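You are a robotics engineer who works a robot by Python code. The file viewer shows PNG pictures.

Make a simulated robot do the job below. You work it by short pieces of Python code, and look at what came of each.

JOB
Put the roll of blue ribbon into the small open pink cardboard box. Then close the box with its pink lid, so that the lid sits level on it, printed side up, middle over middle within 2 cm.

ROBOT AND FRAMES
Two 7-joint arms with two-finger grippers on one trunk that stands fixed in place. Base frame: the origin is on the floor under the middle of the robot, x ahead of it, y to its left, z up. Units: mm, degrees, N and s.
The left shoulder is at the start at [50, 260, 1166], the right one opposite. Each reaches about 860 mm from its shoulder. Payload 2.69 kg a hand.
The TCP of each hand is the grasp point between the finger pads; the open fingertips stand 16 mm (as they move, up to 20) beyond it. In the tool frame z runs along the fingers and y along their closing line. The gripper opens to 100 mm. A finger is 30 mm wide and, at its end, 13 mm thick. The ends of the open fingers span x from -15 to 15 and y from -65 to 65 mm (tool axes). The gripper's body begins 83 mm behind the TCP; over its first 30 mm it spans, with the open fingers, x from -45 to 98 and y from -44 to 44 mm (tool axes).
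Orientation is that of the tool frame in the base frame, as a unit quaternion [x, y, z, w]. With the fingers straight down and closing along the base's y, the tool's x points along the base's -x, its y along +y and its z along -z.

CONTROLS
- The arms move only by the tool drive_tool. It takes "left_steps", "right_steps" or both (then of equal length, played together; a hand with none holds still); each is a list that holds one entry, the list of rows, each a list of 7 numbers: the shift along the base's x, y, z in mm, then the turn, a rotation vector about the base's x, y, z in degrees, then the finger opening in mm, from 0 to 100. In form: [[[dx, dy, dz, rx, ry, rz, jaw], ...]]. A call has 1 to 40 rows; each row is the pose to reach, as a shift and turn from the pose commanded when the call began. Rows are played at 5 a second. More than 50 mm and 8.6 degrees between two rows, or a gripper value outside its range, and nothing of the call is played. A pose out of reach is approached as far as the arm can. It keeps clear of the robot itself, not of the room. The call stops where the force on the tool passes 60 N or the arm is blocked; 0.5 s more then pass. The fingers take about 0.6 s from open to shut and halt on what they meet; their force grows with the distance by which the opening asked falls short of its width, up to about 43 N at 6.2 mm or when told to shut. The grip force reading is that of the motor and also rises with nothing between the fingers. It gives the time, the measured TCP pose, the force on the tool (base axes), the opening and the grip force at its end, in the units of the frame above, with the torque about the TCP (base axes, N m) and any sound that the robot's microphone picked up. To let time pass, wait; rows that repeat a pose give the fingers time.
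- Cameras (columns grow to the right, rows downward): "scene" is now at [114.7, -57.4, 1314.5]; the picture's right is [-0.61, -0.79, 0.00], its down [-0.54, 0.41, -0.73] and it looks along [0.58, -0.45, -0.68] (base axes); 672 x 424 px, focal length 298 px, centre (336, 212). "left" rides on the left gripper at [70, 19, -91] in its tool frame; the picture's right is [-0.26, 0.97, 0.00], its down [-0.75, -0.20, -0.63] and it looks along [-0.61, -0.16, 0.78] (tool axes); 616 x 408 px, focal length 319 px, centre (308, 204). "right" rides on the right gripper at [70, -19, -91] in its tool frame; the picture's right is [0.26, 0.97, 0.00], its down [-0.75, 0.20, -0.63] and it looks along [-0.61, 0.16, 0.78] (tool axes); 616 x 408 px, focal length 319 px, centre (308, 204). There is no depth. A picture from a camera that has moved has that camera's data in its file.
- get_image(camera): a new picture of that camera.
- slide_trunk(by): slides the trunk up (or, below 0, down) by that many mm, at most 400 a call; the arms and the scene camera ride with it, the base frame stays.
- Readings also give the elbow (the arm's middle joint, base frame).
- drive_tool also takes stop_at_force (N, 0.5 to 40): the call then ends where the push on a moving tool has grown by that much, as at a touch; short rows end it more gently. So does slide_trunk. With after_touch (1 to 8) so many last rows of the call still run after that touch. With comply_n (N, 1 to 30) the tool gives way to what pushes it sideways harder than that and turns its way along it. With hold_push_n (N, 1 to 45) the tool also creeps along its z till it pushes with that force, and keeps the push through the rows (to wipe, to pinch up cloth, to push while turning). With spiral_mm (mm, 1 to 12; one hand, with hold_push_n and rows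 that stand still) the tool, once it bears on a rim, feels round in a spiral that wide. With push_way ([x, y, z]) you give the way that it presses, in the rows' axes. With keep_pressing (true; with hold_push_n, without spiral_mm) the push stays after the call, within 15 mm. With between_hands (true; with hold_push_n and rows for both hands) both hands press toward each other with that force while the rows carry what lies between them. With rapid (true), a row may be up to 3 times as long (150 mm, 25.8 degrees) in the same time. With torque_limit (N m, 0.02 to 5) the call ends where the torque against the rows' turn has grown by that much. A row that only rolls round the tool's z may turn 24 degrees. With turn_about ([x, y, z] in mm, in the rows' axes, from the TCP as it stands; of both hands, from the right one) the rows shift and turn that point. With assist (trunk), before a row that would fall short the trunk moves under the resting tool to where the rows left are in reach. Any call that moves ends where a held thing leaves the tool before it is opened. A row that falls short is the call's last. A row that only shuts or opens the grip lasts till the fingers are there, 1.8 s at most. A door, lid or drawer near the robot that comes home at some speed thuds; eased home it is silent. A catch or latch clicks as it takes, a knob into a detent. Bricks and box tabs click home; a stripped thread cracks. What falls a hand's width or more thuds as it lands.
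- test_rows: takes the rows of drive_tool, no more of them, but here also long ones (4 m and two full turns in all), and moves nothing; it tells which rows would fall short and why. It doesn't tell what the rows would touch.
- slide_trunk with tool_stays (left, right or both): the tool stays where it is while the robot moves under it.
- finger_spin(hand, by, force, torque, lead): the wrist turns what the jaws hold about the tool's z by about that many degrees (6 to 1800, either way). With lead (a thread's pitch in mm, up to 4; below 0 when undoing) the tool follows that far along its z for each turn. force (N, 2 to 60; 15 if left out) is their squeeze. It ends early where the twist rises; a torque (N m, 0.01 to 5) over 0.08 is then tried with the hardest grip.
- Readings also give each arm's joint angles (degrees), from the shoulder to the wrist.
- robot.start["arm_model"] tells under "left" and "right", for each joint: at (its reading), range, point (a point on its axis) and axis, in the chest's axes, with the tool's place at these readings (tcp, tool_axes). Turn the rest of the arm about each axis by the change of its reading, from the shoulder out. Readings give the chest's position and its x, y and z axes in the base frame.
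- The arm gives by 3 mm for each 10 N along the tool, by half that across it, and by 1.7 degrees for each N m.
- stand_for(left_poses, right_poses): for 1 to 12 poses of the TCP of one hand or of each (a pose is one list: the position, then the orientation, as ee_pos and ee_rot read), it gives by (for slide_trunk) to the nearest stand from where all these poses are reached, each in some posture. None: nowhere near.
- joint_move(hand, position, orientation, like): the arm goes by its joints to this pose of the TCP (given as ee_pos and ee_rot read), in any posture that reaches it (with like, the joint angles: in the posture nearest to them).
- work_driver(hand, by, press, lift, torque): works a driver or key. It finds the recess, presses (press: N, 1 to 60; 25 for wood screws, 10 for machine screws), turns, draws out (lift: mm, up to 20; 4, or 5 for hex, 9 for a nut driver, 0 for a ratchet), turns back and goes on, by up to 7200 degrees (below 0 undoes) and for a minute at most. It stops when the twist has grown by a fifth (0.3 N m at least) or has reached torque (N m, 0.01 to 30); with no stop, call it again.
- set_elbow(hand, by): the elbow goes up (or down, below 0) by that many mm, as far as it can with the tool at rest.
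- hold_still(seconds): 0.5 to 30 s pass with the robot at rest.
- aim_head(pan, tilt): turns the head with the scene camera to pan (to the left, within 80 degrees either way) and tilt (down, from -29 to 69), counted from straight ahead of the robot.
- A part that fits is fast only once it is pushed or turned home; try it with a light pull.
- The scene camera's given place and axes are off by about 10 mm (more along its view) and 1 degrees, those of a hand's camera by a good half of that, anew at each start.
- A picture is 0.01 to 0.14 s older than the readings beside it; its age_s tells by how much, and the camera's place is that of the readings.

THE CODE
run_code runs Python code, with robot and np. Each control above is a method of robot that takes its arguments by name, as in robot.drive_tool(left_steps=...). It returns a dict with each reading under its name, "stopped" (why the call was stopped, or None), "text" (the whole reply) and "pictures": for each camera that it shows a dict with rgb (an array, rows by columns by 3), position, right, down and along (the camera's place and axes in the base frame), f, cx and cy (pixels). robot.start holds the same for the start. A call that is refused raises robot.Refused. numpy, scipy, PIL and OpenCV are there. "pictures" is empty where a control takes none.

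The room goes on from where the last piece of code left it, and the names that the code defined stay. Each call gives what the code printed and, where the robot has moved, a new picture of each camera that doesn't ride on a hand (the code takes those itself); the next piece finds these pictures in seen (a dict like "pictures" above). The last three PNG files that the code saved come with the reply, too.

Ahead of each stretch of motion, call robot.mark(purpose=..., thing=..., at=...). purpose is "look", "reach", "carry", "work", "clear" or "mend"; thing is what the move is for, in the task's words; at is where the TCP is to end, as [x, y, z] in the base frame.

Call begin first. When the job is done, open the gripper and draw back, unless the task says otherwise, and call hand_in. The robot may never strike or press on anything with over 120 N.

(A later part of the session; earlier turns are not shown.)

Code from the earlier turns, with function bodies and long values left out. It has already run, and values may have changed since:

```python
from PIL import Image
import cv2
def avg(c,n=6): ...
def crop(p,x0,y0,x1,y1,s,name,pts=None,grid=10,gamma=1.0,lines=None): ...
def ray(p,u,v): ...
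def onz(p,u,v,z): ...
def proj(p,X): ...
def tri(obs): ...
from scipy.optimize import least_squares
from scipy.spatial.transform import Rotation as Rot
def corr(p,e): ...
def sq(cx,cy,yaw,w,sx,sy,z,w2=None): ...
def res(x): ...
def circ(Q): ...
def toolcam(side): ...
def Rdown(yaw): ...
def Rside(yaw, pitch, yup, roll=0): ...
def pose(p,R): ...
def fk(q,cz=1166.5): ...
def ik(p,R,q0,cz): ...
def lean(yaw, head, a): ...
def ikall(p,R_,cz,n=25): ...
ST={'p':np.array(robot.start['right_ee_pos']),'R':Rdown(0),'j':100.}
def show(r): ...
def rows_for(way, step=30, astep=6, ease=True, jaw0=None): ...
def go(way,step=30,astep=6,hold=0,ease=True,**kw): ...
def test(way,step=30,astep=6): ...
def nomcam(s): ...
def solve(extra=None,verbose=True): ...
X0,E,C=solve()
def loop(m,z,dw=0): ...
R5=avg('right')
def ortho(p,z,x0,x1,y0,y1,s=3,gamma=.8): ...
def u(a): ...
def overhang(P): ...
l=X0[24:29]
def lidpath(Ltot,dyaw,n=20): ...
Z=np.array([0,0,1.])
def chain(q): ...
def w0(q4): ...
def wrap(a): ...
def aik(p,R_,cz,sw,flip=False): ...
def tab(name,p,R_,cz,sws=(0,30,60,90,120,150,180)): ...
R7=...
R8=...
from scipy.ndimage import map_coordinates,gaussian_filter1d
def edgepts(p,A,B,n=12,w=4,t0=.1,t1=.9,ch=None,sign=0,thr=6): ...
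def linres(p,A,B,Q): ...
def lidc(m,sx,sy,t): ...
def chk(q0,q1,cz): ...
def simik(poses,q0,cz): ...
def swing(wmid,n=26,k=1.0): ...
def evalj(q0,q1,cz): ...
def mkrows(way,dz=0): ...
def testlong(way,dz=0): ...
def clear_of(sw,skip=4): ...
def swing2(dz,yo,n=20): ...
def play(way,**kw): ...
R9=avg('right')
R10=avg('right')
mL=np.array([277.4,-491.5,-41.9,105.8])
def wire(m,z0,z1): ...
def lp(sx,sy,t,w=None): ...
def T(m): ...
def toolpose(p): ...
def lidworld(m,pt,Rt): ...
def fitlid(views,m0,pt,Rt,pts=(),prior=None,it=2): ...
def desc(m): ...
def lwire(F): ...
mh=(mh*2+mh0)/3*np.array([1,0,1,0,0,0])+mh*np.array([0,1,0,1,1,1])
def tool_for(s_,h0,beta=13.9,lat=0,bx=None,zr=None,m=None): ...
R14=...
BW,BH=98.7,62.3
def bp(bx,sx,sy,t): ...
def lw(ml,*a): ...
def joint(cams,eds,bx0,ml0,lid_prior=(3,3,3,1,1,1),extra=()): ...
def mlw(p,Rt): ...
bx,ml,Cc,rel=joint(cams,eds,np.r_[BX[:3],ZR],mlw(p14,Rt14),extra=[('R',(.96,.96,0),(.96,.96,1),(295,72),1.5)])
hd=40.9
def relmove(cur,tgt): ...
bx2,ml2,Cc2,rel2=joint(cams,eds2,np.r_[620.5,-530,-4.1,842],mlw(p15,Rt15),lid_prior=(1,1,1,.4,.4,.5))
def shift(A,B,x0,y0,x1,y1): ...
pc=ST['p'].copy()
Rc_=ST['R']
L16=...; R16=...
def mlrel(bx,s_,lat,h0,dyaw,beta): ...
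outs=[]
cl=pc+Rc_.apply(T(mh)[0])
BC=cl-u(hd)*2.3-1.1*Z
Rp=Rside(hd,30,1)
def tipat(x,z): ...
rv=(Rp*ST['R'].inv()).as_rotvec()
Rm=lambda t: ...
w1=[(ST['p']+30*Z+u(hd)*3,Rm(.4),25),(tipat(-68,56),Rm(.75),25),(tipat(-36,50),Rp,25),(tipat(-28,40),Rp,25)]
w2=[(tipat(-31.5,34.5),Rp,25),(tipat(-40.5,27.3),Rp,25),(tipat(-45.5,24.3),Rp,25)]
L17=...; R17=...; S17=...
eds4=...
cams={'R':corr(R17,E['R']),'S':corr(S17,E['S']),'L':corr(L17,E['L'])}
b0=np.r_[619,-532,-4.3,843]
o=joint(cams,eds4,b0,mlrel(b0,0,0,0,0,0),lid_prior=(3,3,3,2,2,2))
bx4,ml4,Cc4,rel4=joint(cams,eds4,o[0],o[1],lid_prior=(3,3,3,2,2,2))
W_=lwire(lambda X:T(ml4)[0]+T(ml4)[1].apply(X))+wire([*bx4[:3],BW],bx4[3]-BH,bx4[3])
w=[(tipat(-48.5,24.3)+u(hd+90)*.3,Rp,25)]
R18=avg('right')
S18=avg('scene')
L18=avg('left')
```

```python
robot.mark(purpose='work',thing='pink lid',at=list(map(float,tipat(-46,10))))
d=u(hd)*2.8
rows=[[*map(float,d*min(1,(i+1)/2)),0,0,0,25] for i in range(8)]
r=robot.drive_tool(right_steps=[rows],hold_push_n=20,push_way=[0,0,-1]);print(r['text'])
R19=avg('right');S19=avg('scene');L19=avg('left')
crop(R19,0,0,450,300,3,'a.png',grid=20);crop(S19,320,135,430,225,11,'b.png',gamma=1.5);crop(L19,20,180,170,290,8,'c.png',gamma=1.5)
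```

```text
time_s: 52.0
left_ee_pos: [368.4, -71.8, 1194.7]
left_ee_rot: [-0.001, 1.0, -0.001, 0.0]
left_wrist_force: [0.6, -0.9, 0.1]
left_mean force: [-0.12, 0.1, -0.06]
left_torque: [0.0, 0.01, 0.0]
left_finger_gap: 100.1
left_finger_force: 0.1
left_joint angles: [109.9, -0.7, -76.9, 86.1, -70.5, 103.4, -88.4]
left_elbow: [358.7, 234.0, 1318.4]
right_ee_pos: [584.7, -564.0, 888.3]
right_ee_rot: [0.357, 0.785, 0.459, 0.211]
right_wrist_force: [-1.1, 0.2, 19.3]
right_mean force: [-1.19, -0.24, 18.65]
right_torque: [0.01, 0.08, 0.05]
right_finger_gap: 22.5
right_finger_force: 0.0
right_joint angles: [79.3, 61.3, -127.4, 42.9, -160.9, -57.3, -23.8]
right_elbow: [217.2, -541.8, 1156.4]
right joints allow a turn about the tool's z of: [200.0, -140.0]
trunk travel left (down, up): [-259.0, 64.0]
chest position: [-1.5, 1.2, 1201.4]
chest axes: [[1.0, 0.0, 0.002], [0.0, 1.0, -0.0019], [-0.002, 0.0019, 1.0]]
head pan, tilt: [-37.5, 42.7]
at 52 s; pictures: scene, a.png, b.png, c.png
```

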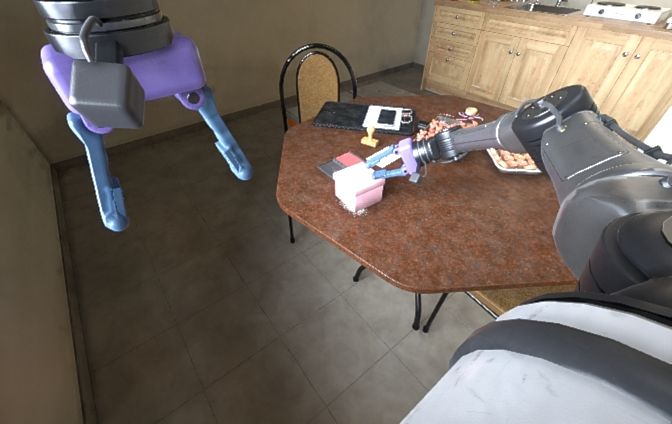

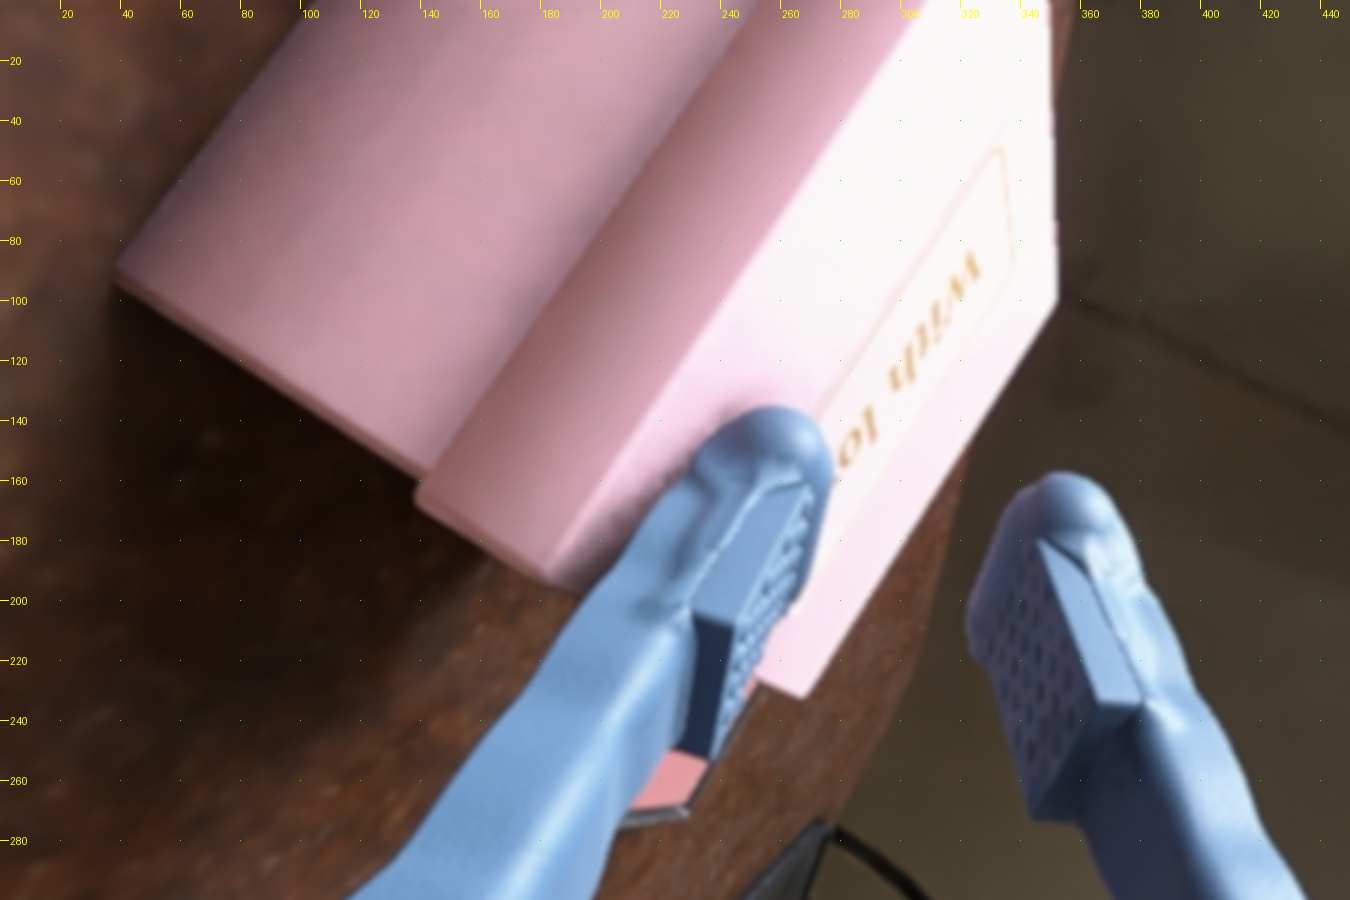

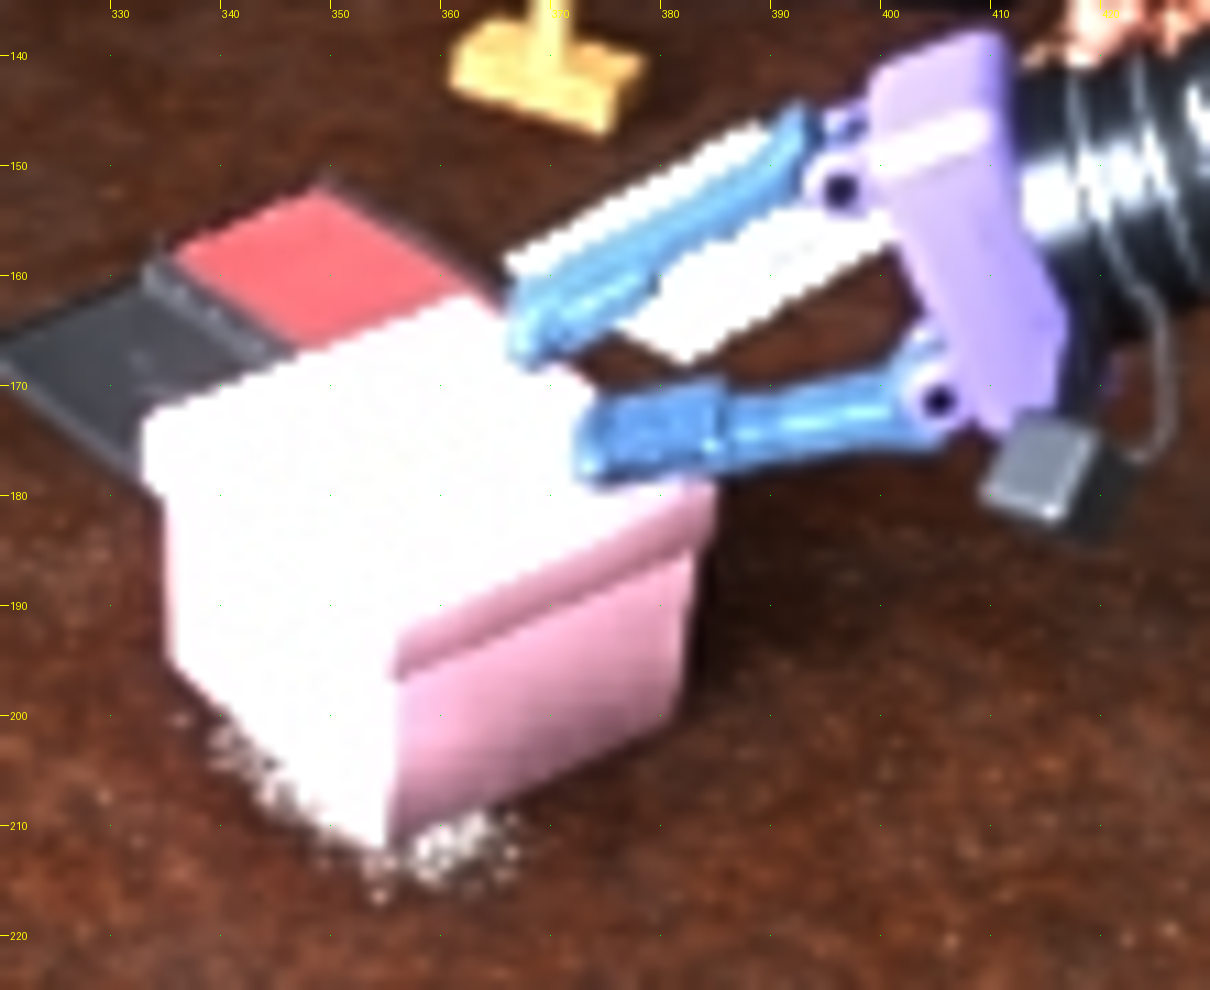

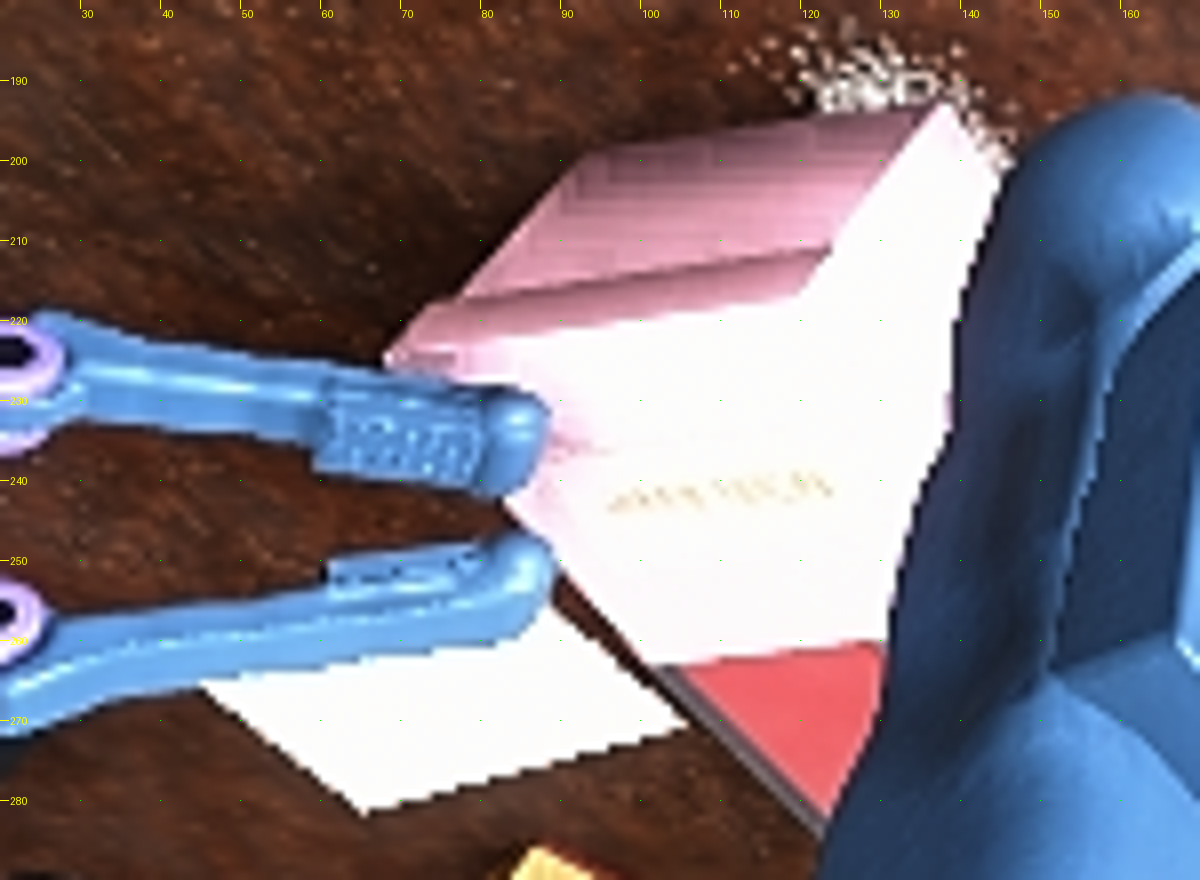

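```python
for (Rp_,Sp,Lp) in((R17,S17,L17),(R19,S19,L19)):
    cams={'R':corr(Rp_,E['R']),'S':corr(Sp,E['S']),'L':corr(Lp,E['L'])}
    b0=np.r_[618,-532.5,-4.2,843.5]
    o=joint(cams,eds4,b0,mlrel(b0,1,0,-1,0,0),lid_prior=(3,3,3,2,2,2))
    o=joint(cams,eds4,o[0],o[1],lid_prior=(3,3,3,2,2,2))
bx5,ml5,Cc5,rel5=o
crop(R19,100,125,210,210,12,'a.png',gamma=.7)
crop(R10,285,0,350,140,9,'b.png',gamma=.45)
crop(R5,0,0,520,400,3,'c.png',grid=20,gamma=1.3)
```

```text
R l (-1, -1, 0) (1, -1, 0) 11 0.23 1.21
   R b (-1, -1, 0) (1, -1, 0) 1 0.58 0.0
cost 20.6 box [ 618.25 -531.66   -4.15  844.26] bias {'R': np.float64(0.8327261985952743), 'S': np.float64(0.27844442991276425), 'L': np.float64(0.059925184376066774)}
s,lat,h0,dyaw,beta,roll [ 1.09 -0.68 -1.88  0.44 -0.75  0.17] sd [0.24 0.44 0.56 0.28 0.31 0.24]
   R l (-1, -1, 0) (1, -1, 0) 11 0.04 1.23
   R b (-1, -1, 0) (1, -1, 0) 1 0.51 0.0
cost 18.3 box [ 618.32 -531.52   -4.14  844.53] bias {'R': np.float64(0.8860047116272811), 'S': np.float64(0.286307645774625), 'L': np.float64(0.09943872287455632)}
s,lat,h0,dyaw,beta,roll [ 1.08 -0.5  -1.94  0.36 -0.69  0.15] sd [0.24 0.42 0.46 0.27 0.31 0.23]
   R l (-1, -1, 0) (1, -1, 0) 12 -0.22 1.12
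cost 22.8 box [ 616.44 -533.18   -4.4   844.25] bias {'R': np.float64(0.8243592522525083), 'S': np.float64(0.3626381716791894), 'L': np.float64(0.11774484747820582)}
s,lat,h0,dyaw,beta,roll [ 1.29 -0.31 -3.46  0.38  0.02  0.17] sd [0.24 0.43 0.56 0.28 0.32 0.24]
   R l (-1, -1, 0) (1, -1, 0) 12 -0.26 1.13
cost 19.9 box [ 616.32 -533.13   -4.37  844.61] bias {'R': np.float64(0.9139088484355776), 'S': np.float64(0.3864552768841007), 'L': np.float64(0.13764502655849994)}
s,lat,h0,dyaw,beta,roll [ 1.29 -0.4  -3.77  0.32  0.05  0.13] sd [0.24 0.42 0.48 0.27 0.32 0.24]
at 52 s; pictures: a.png, b.png, c.png
```

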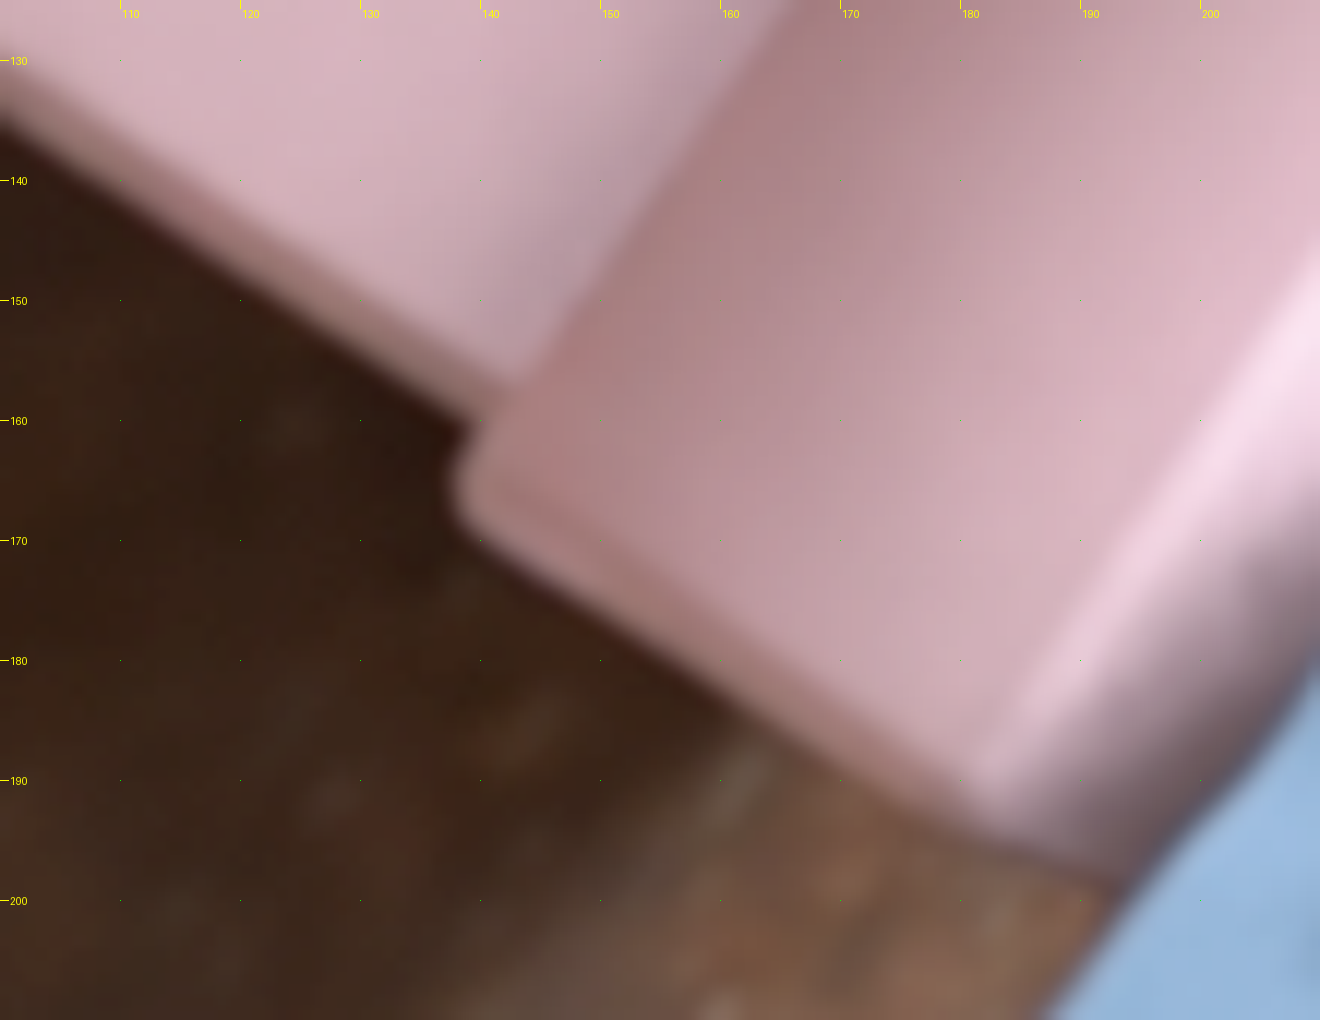

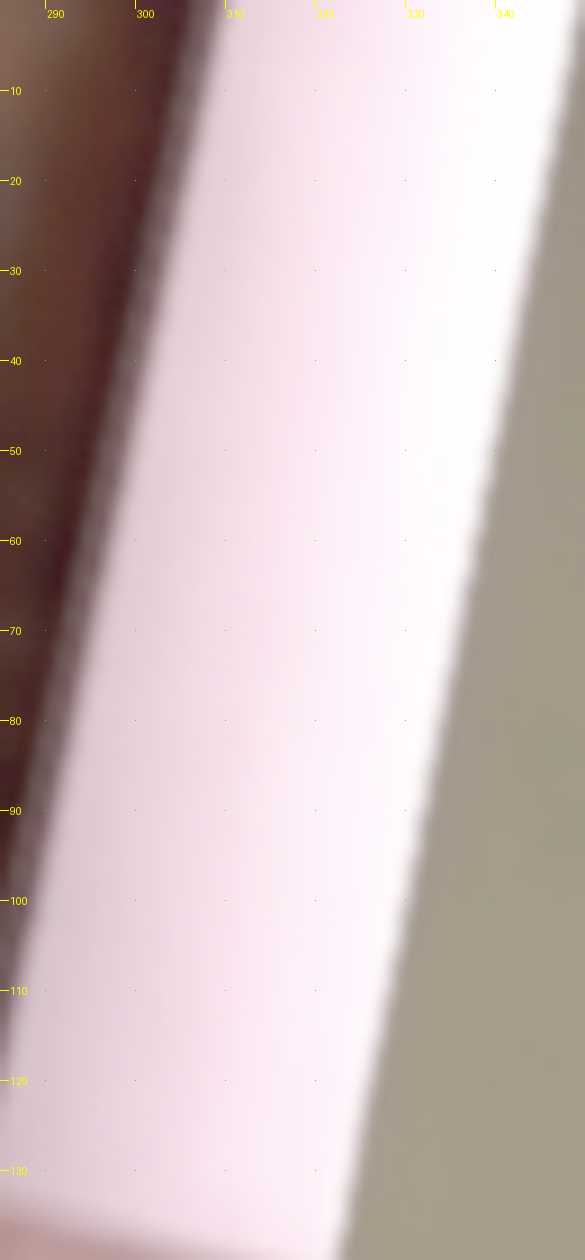

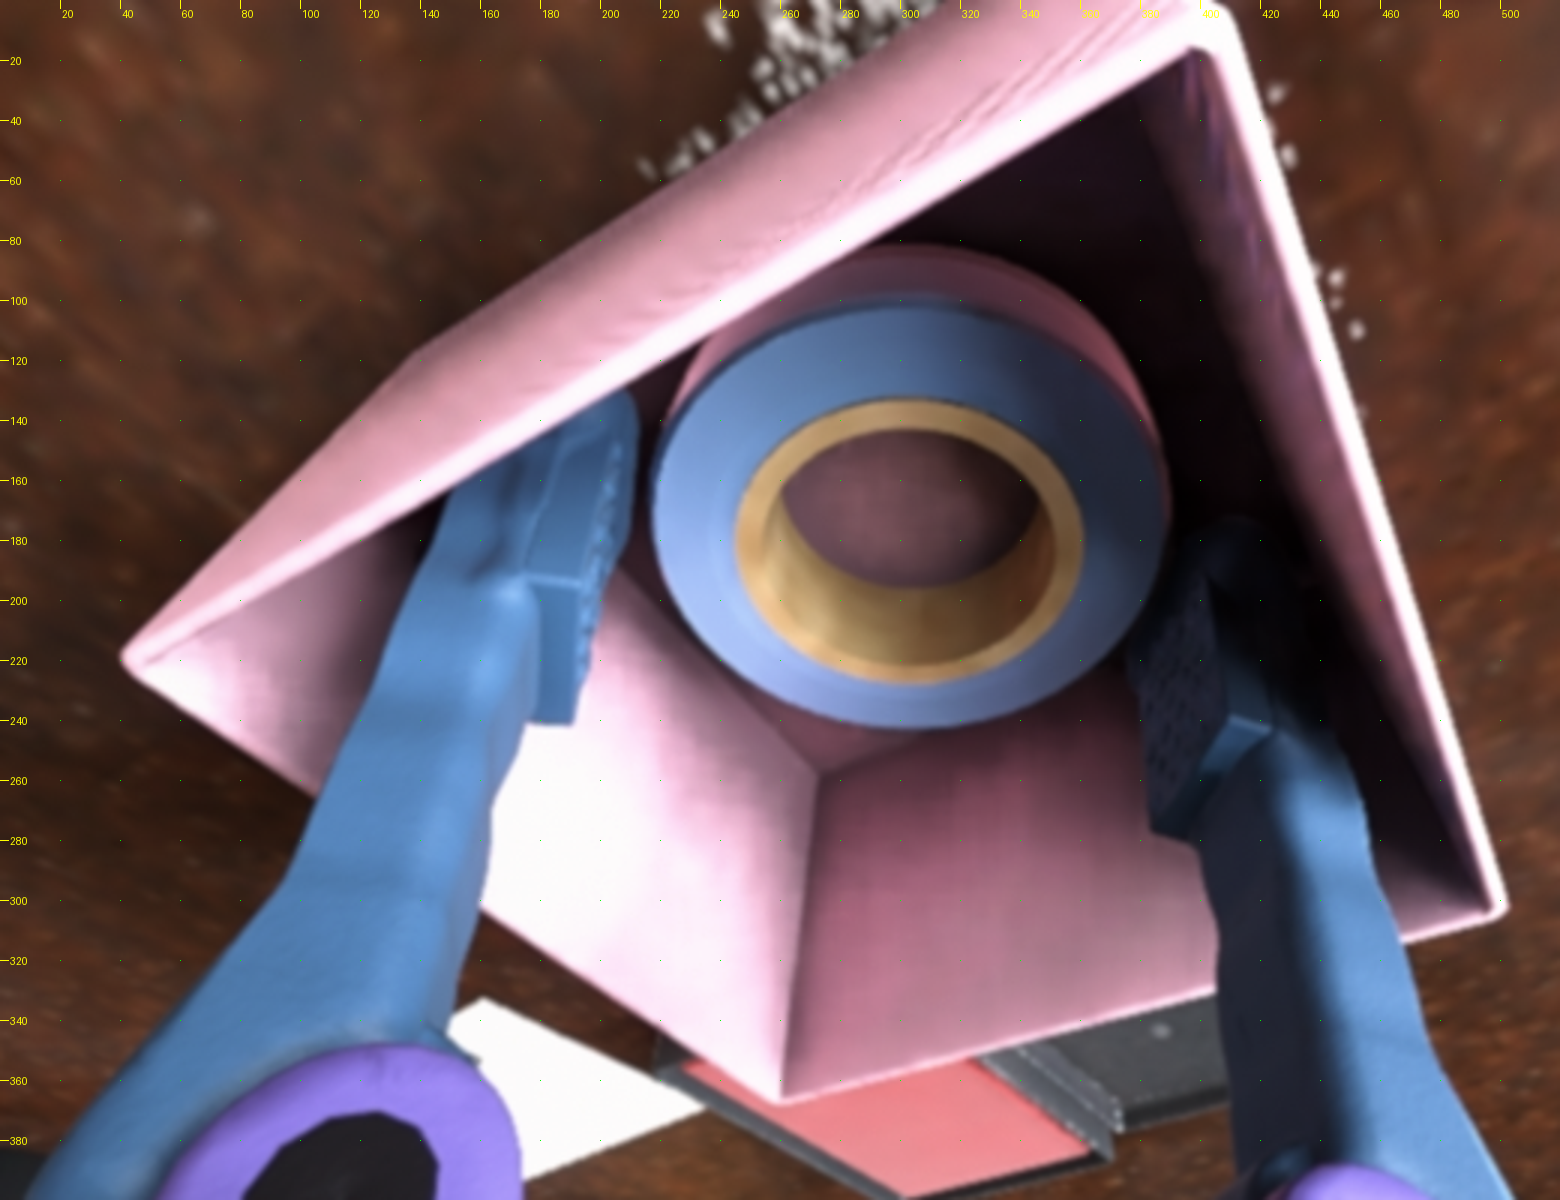

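```python
def ratioimg(p):
    a=(p['rgb'].astype(float)/255)**2.2;q=dict(p);q['rgb']=a*255;return q
# general multi-view fit; edges are found in linear light so that blur doesn't shift them
def boxpt(m,W,H,sx,sy,t,ins=(0,0,0)):
    t_,R_=T(m);return t_+R_.apply([sx*(W/2-ins[0]),sy*(W/2-ins[1]),t*H-ins[2]])
def E_(o,a,b_,ins=(0,0,0),**kw): return (o,a,b_,ins,kw)
def bpose(bx): return np.r_[bx[0],bx[1],bx[3]-62.3,0,0,bx[2]]
rimR=[E_('b',(-1,-1,1),(1,-1,1),t0=.04,t1=.15,n=4),E_('b',(-1,-1,1),(1,-1,1),t0=.55,t1=.95),E_('b',(1,-1,1),(1,1,1),t0=.3,t1=.6),E_('b',(1,1,1),(-1,1,1),t0=.05,t1=.9),E_('b',(-1,-1,1),(-1,1,1),(2,0,0),t0=.72,t1=.93),E_('b',(-1,-1,0),(-1,1,0),t0=.1,t1=.4,ch=[0,0,1]),E_('b',(-1,-1,0),(-1,-1,1),(0,1,0),t0=.2)]
faceB=[E_('b',(-1,-1,0),(-1,1,0),t0=.05,t1=.35,thr=.4,w=7,ch=[-.35,0,1]),E_('b',(-1,-1,0),(1,-1,0),t0=.2,thr=.4,ch=[0,0,1]),E_('b',(1,-1,0),(1,-1,1),(1.2,0,0),t0=.05,t1=.25,n=5,thr=.4,ch=[-.35,0,1]),E_('b',(-1,-1,0),(-1,-1,1),(.5,.5,0),t1=.8,thr=.5),E_('b',(-1,-1,1),(-1,1,1),(2,0,0),t0=.17,t1=.5)]
lidtop=[E_('l',(1,1,1),(1,-1,1),(.1,0,.8),t0=.3,t1=.7,w=7),E_('l',(1,-1,1),(-1,-1,1),(0,.1,.8),t0=.05,t1=.25,w=7),E_('l',(1,1,1),(-1,1,1),(0,.1,.8),t0=.05,t1=.45,w=7)]
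lidside=[E_('l',(-1,-1,1),(-1,1,1),(1.5,0,0),t0=.15,t1=.6),E_('l',(-1,-1,0),(-1,1,0),t0=.2,t1=.6,thr=1),E_('l',(-1,-1,1),(1,-1,1),(0,.8,.3),t0=.3,t1=.85,thr=.5),E_('l',(1,-1,0),(1,-1,1),(1.5,0,0),t0=.3,t1=.8,thr=.5,w=4)]
on=[E_('l',(-1,-1,0),(-1,1,0),t0=.05,t1=.6,thr=1),E_('l',(1,-1,1),(1,1,1),(1.3,0,0)),E_('l',(1,1,1),(-1,1,1),(0,1,.2),t1=.55),E_('l',(1,-1,1),(-1,-1,1),(0,.1,1.3),t0=.06,t1=.2,n=5),E_('l',(-1,-1,0),(-1,-1,1),(2,0,0),t0=.2,t1=.7,thr=.5,w=3),
    faceB[0],E_('b',(-1,-1,0),(-1,-1,1),(2,0,0),t0=.3,t1=.85,thr=.5,w=3,ch=[1,0,-.9])]
l7=np.r_[l[0],l[1],780.5,0,0,l[2]];l8=np.r_[mL[0],mL[1],780.5,0,0,mL[2]];bo=bpose([621,-530.7,-4.1,842.8])
VW=[('R5',R5,bo,None,rimR),('R7',R7,None,l7,lidtop),('R8',R8,None,l8,lidtop),('R9',R9,None,l8,lidtop),
('R14',R14,bpose(bx),ml,faceB+lidside+[E_('b',(1,-1,1),(1,1,1),t0=.5,t1=.95,thr=1),E_('b',(1,1,1),(-1,1,1),(0,1,0),t0=.1,t1=.5,thr=1,w=1)][:1]),('R16',R16,bpose(outs[2][0]),outs[2][1],faceB+lidside),('R17',R17,bpose(bx4),ml4,on),('R19',R19,bpose(bx5),ml5,on)]
def fitview(nm,p,mb,mlid,eds,free):
    p=ratioimg(corr(p,E['R']));x=np.r_[mb if mb is not None else np.zeros(6),mlid if mlid is not None else np.zeros(6),98.7,62.3,105.8,20.0];x0=x.copy()
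    f=lambda x,o,a,ins: boxpt(x[:6],x[12],x[13],*a,ins) if o=='b' else boxpt(x[6:12],x[14],x[15],*a,ins)
    for it in range(3):
        Q=[(o,a,b_,ins,edgepts(p,f(x,o,a,ins),f(x,o,b_,ins),**{'w':6,'thr':2,**kw,**({'w':2.5} if it else {})})) for o,a,b_,ins,kw in eds]
        res=lambda x:np.concatenate([linres(p,f(x,o,a,ins),f(x,o,b_,ins),q)/(.3*np.sqrt(max(2,len(q))/2)) for o,a,b_,ins,q in Q]+[(x-x0)/free])
        s=least_squares(res,x,loss='soft_l1');x=s.x
    sd=np.sqrt(np.diag(np.linalg.inv(s.jac.T@s.jac)))
    print(nm,'cost',round(s.cost,1),[len(q[4]) for q in Q]);
    if mb is not None: print('   box',x[:6],x[12:14],'sd',sd[:3],sd[12:14])
    if mlid is not None: print('   lid',x[6:12],x[14:],'sd',sd[6:9],sd[14:])
    return x,Q
for v in VW[:4]: fitview(*v,np.r_[3,3,1,.1,.1,1,3,3,1,.1,.1,1,3,3,3,.01])
for v in VW[4:6]: fitview(*v,np.r_[3,3,3,.15,.15,.5,3,3,3,1,1,1,.01,3,.01,.3])
for v in VW[6:]: xx,Q=fitview(*v,np.r_[3,3,3,.7,.7,.5,3,3,3,1,1,1,.01,.01,.01,.01])
crop(R19,20,0,370,250,4,'a.png',grid=20,pts=np.concatenate([q[4] for q in Q]))
```

```text
R5 cost 2.0 [4, 12, 12, 12, 12, 12, 12]
   box [ 621.73 -530.25  780.57    0.03   -0.     -4.31] [100.11  62.2 ] sd [0.58 0.43 0.95] [0.98 0.65]
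R7 cost 0.2 [12, 10, 12]
   lid [ 353.01 -548.08  780.53   -0.     -0.    -26.84] [105.9  20. ] sd [0.12 0.2  0.94] [0.99 0.01]
R8 cost 0.1 [12, 12, 12]
   lid [ 277.4  -491.54  780.56   -0.      0.    -41.84] [106.33  20.  ] sd [0.21 0.15 0.94] [1.02 0.01]
R9 cost 0.3 [12, 12, 12]
   lid [ 277.95 -491.16  780.62   -0.     -0.    -42.03] [107.47  20.  ] sd [0.2  0.16 0.99] [0.69 0.01]
R14 cost 27.7 [12, 12, 5, 12, 12, 12, 12, 12, 12, 12]
   box [ 620.85 -531.06  780.66   -0.17   -0.1    -4.84] [98.7  60.98] sd [1.42 0.11 1.35] [0.01 0.82]
   lid [ 627.23 -523.6   873.22   -9.16    6.65   -6.67] [105.8   19.84] sd [2.05 0.53 0.43] [0.01 0.33]
R16 cost 6.3 [12, 12, 5, 12, 12, 12, 12, 12, 12]
   box [ 620.69 -531.7   781.8    -0.09    0.03   -5.06] [98.7  61.71] sd [2.03 0.32 1.31] [0.01 0.85]
   lid [ 619.68 -531.35  844.09   -9.02    9.69   -4.13] [105.8   20.04] sd [1.85 0.39 0.37] [0.01 0.25]
R17 cost 1.5 [12, 12, 12, 5, 12, 12, 12]
   box [ 618.35 -531.27  782.07    0.48   -0.04   -4.17] [98.7 62.3] sd [1.68 0.48 2.5 ] [0.01 0.01]
   lid [ 618.14 -531.53  843.93    0.53   -0.09   -4.02] [105.8  20. ] sd [0.5  0.08 0.25] [0.01 0.01]
R19 cost 1.1 [12, 12, 12, 5, 12, 12, 12]
   box [ 616.01 -533.13  782.1     0.25   -0.03   -4.38] [98.7 62.3] sd [1.71 0.48 2.5 ] [0.01 0.01]
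   lid [ 616.7  -533.28  841.77    0.24    0.35   -4.27] [105.8  20. ] sd [0.51 0.08 0.25] [0.01 0.01]
at 52 s; pictures: a.png
```

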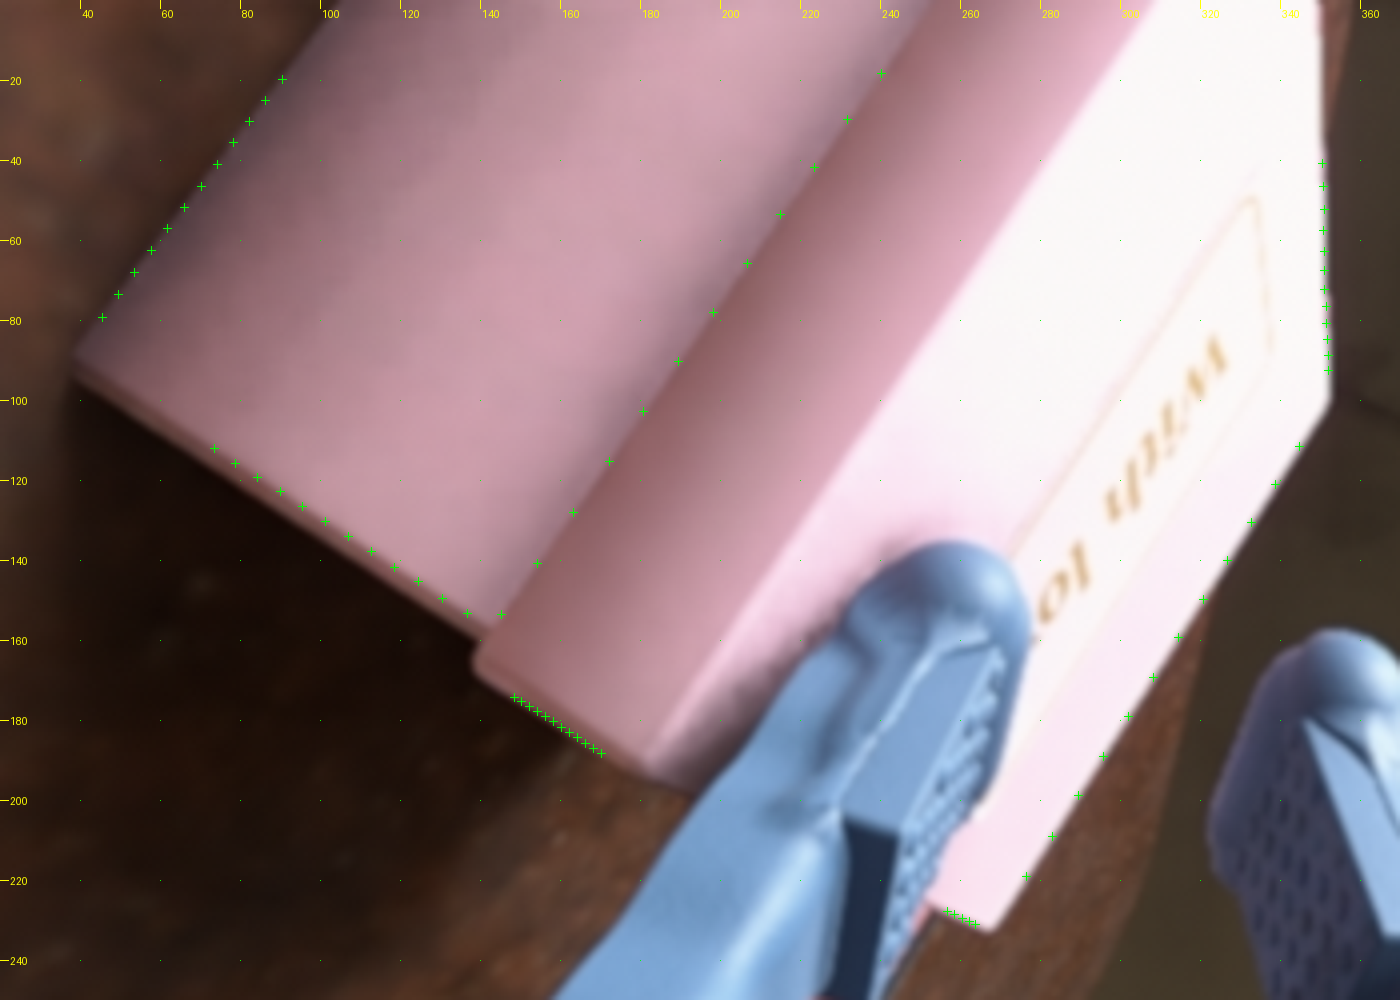

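```python
def shift(A,B,x0,y0,x1,y1,ch=None):
    from scipy.ndimage import gaussian_filter
    g=lambda p:gaussian_filter(p['rgb'].astype(float).mean(2) if ch is None else p['rgb'].astype(float)[...,ch],.8)
    a,b_=g(A),g(B);Y,X=np.mgrid[y0:y1,x0:x1]
    return least_squares(lambda d:(map_coordinates(b_,[Y+d[1]-10,X+d[0]-10],order=3)*d[2]+d[3]-10-a[y0:y1,x0:x1]).ravel(),[10,10,1,10],diff_step=1e-3).x[:2]-10
Lc=corr(L19,E['L'])
def J(X): X=np.array(X,float);return np.stack([proj(Lc,X+e)-proj(Lc,X) for e in(u(hd),u(hd+90),Z)],1)
for A,B,nm in((L17,L18,'17-18'),(L17,L19,'17-19'),(L16,L19,'16-19')):
    bg1=shift(A,B,112,183,134,191);bg2=shift(A,B,50,270,110,288);bg3=shift(A,B,60,160,130,185)
    print(nm,'bg',bg1,bg2,bg3);bg=(bg1+bg2+bg3)/3
    for k,roi,X in(('box D bottom',(85,195,104,206),(565,-578,781)),('box A bottom',(128,194,143,205),(572,-480,784)),('lid D',(63,216,76,225),(561,-582,855)),('lid A',(114,209,128,222),(568,-477,852)),('lid C top',(92,257,103,268),(665,-590,862)),('text',(92,237,128,249),(616,-533,862))):
        d=shift(A,B,*roi,ch=2 if k=='text' else None)-bg;Jm=J(X);print('   ',k,d,'s,z',np.linalg.solve(Jm[:,[0,2]],d),'s,lat',np.linalg.solve(Jm[:,:2],d))
Image.fromarray(np.dstack([R17['rgb'][...,2],R19['rgb'][...,2],R19['rgb'][...,2]])).crop((20,0,370,250)).resize((1400,1000),Image.BICUBIC).save('a.png')
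```

```text
17-18 bg [-0.   -0.04] [-0.   -0.07] [-0.01 -0.05]
    box D bottom [-1.25 -0.22] s,z [-2.01  0.75] s,lat [-2.22 -0.86]
    box A bottom [-1.13 -0.19] s,z [-1.87  0.78] s,lat [-1.98 -0.78]
    lid D [-1.52 -0.9 ] s,z [-2.9  -0.62] s,lat [-2.69  0.83]
    lid A [-1.61 -0.64] s,z [-2.77  0.08] s,lat [-2.78 -0.09]
    lid C top [-1.97 -1.13] s,z [-4.2  -0.88] s,lat [-4.04  1.36]
    text [-1.88 -0.58] s,z [-3.26  0.31] s,lat [-3.32 -0.43]
17-19 bg [ 0.3  -0.11] [ 0.54 -0.57] [ 0.38 -0.1 ]
    box D bottom [-0.82 -0.36] s,z [-1.59 -0.04] s,lat [-1.58  0.04]
    box A bottom [-0.75 -0.42] s,z [-1.55 -0.19] s,lat [-1.52  0.19]
    lid D [-0.1  -0.91] s,z [-1.13 -1.76] s,lat [-0.52  2.37]
    lid A [-0.25 -0.95] s,z [-1.25 -1.79] s,lat [-0.94  2.08]
    lid C top [-0.24 -0.73] s,z [-1.13 -1.36] s,lat [-0.88  2.1 ]
    text [-0.05 -1.06] s,z [-1.12 -2.15] s,lat [-0.74  2.94]
16-19 bg [ 0.35 -0.11] [ 0.64 -0.69] [ 0.43 -0.1 ]
    box D bottom [-1.18 -0.34] s,z [-2.05  0.38] s,lat [-2.16 -0.44]
    box A bottom [-1.21 -0.34] s,z [-2.15  0.49] s,lat [-2.22 -0.5 ]
    lid D [ 1.18 -7.26] s,z [ -6.6  -15.57] s,lat [-1.21 20.93]
    lid A [-1.6  -1.55] s,z [-3.64 -1.85] s,lat [-3.32  2.15]
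    lid C top [-0.71 -1.  ] s,z [-2.13 -1.56] s,lat [-1.86  2.41]
    text [-3.52 -1.53] s,z [-6.54 -0.35] s,lat [-6.48  0.48]
at 52 s; pictures: a.png
```

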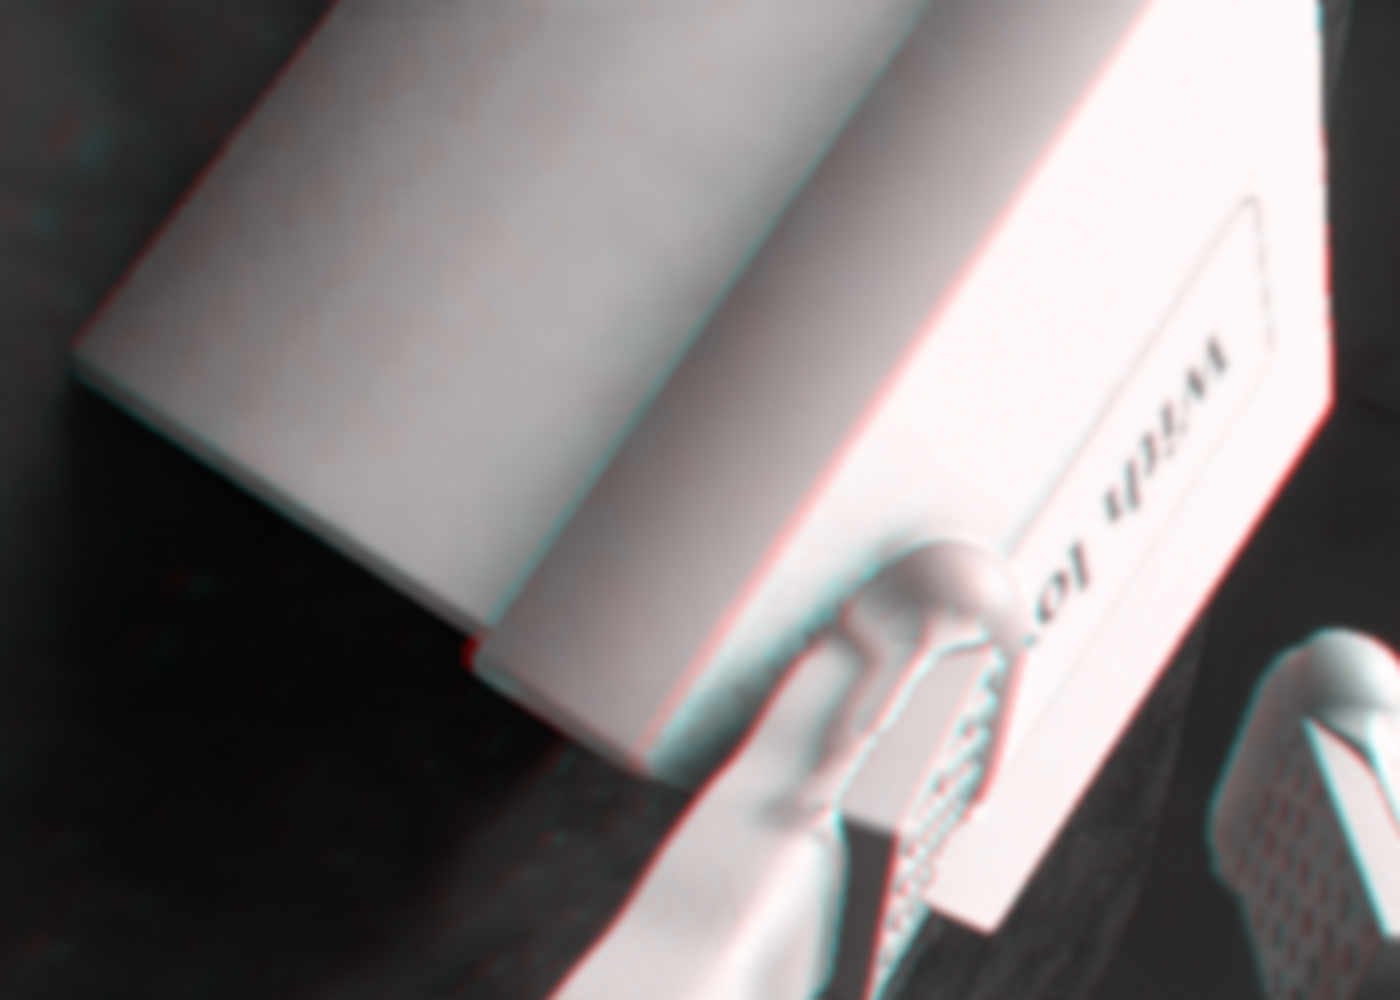

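```python
from scipy.ndimage import gaussian_filter
def face(p,bx,s=6):
    ys=np.arange(-54,12,1/s);zs=np.arange(86,-6,-1/s);Y,Zz=np.meshgrid(ys,zs)
    X=np.array([bx[0],bx[1],bx[3]-BH])-u(bx[2])*BW/2+Y[...,None]*u(bx[2]+90)+Zz[...,None]*Z
    uv=proj(p,X).astype(np.float32)-.5
    return cv2.remap(p['rgb'].astype(np.float32),uv[...,0],uv[...,1],cv2.INTER_CUBIC)
f17=face(Cc4['R'],bx4);f19=face(Cc5['R'],bx5);f15=face(Cc2['R'],bx2)
hp=lambda f:np.clip(128+40*(gaussian_filter(f.mean(2),3)-2*gaussian_filter(f.mean(2),10)+gaussian_filter(f.mean(2),13.8)),0,255)
Image.fromarray(np.hstack([f15,f17,f19]).clip(0,255).astype(np.uint8)).save('a.png')
Image.fromarray(np.hstack([hp(f15),hp(f17),hp(f19)]).astype(np.uint8)).save('b.png')
for a,b_ in((f15,f17),(f17,f19),(f15,f19)):
    t=hp(a)[230:400,90:200].astype(np.float32);m=cv2.matchTemplate(hp(b_)[200:430,70:220].astype(np.float32),t,cv2.TM_CCOEFF_NORMED);i=np.unravel_index(m.argmax(),m.shape);print(m.max(),(i[0]-30)/6,(i[1]-20)/6)
ims=[Image.fromarray((255*(p['rgb']/255.)**.55).astype(np.uint8)).crop((20,60,80,120)).resize((600,600),Image.BICUBIC) for p in(R17,R19)]
Image.fromarray(np.hstack(ims)).save('c.png')
```

```text
0.29131377 0.8333333333333334 -1.0
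0.43531147 1.3333333333333333 -0.3333333333333333
0.20340554 -4.333333333333333 0.16666666666666666
at 52 s; pictures: a.png, b.png, c.png
```

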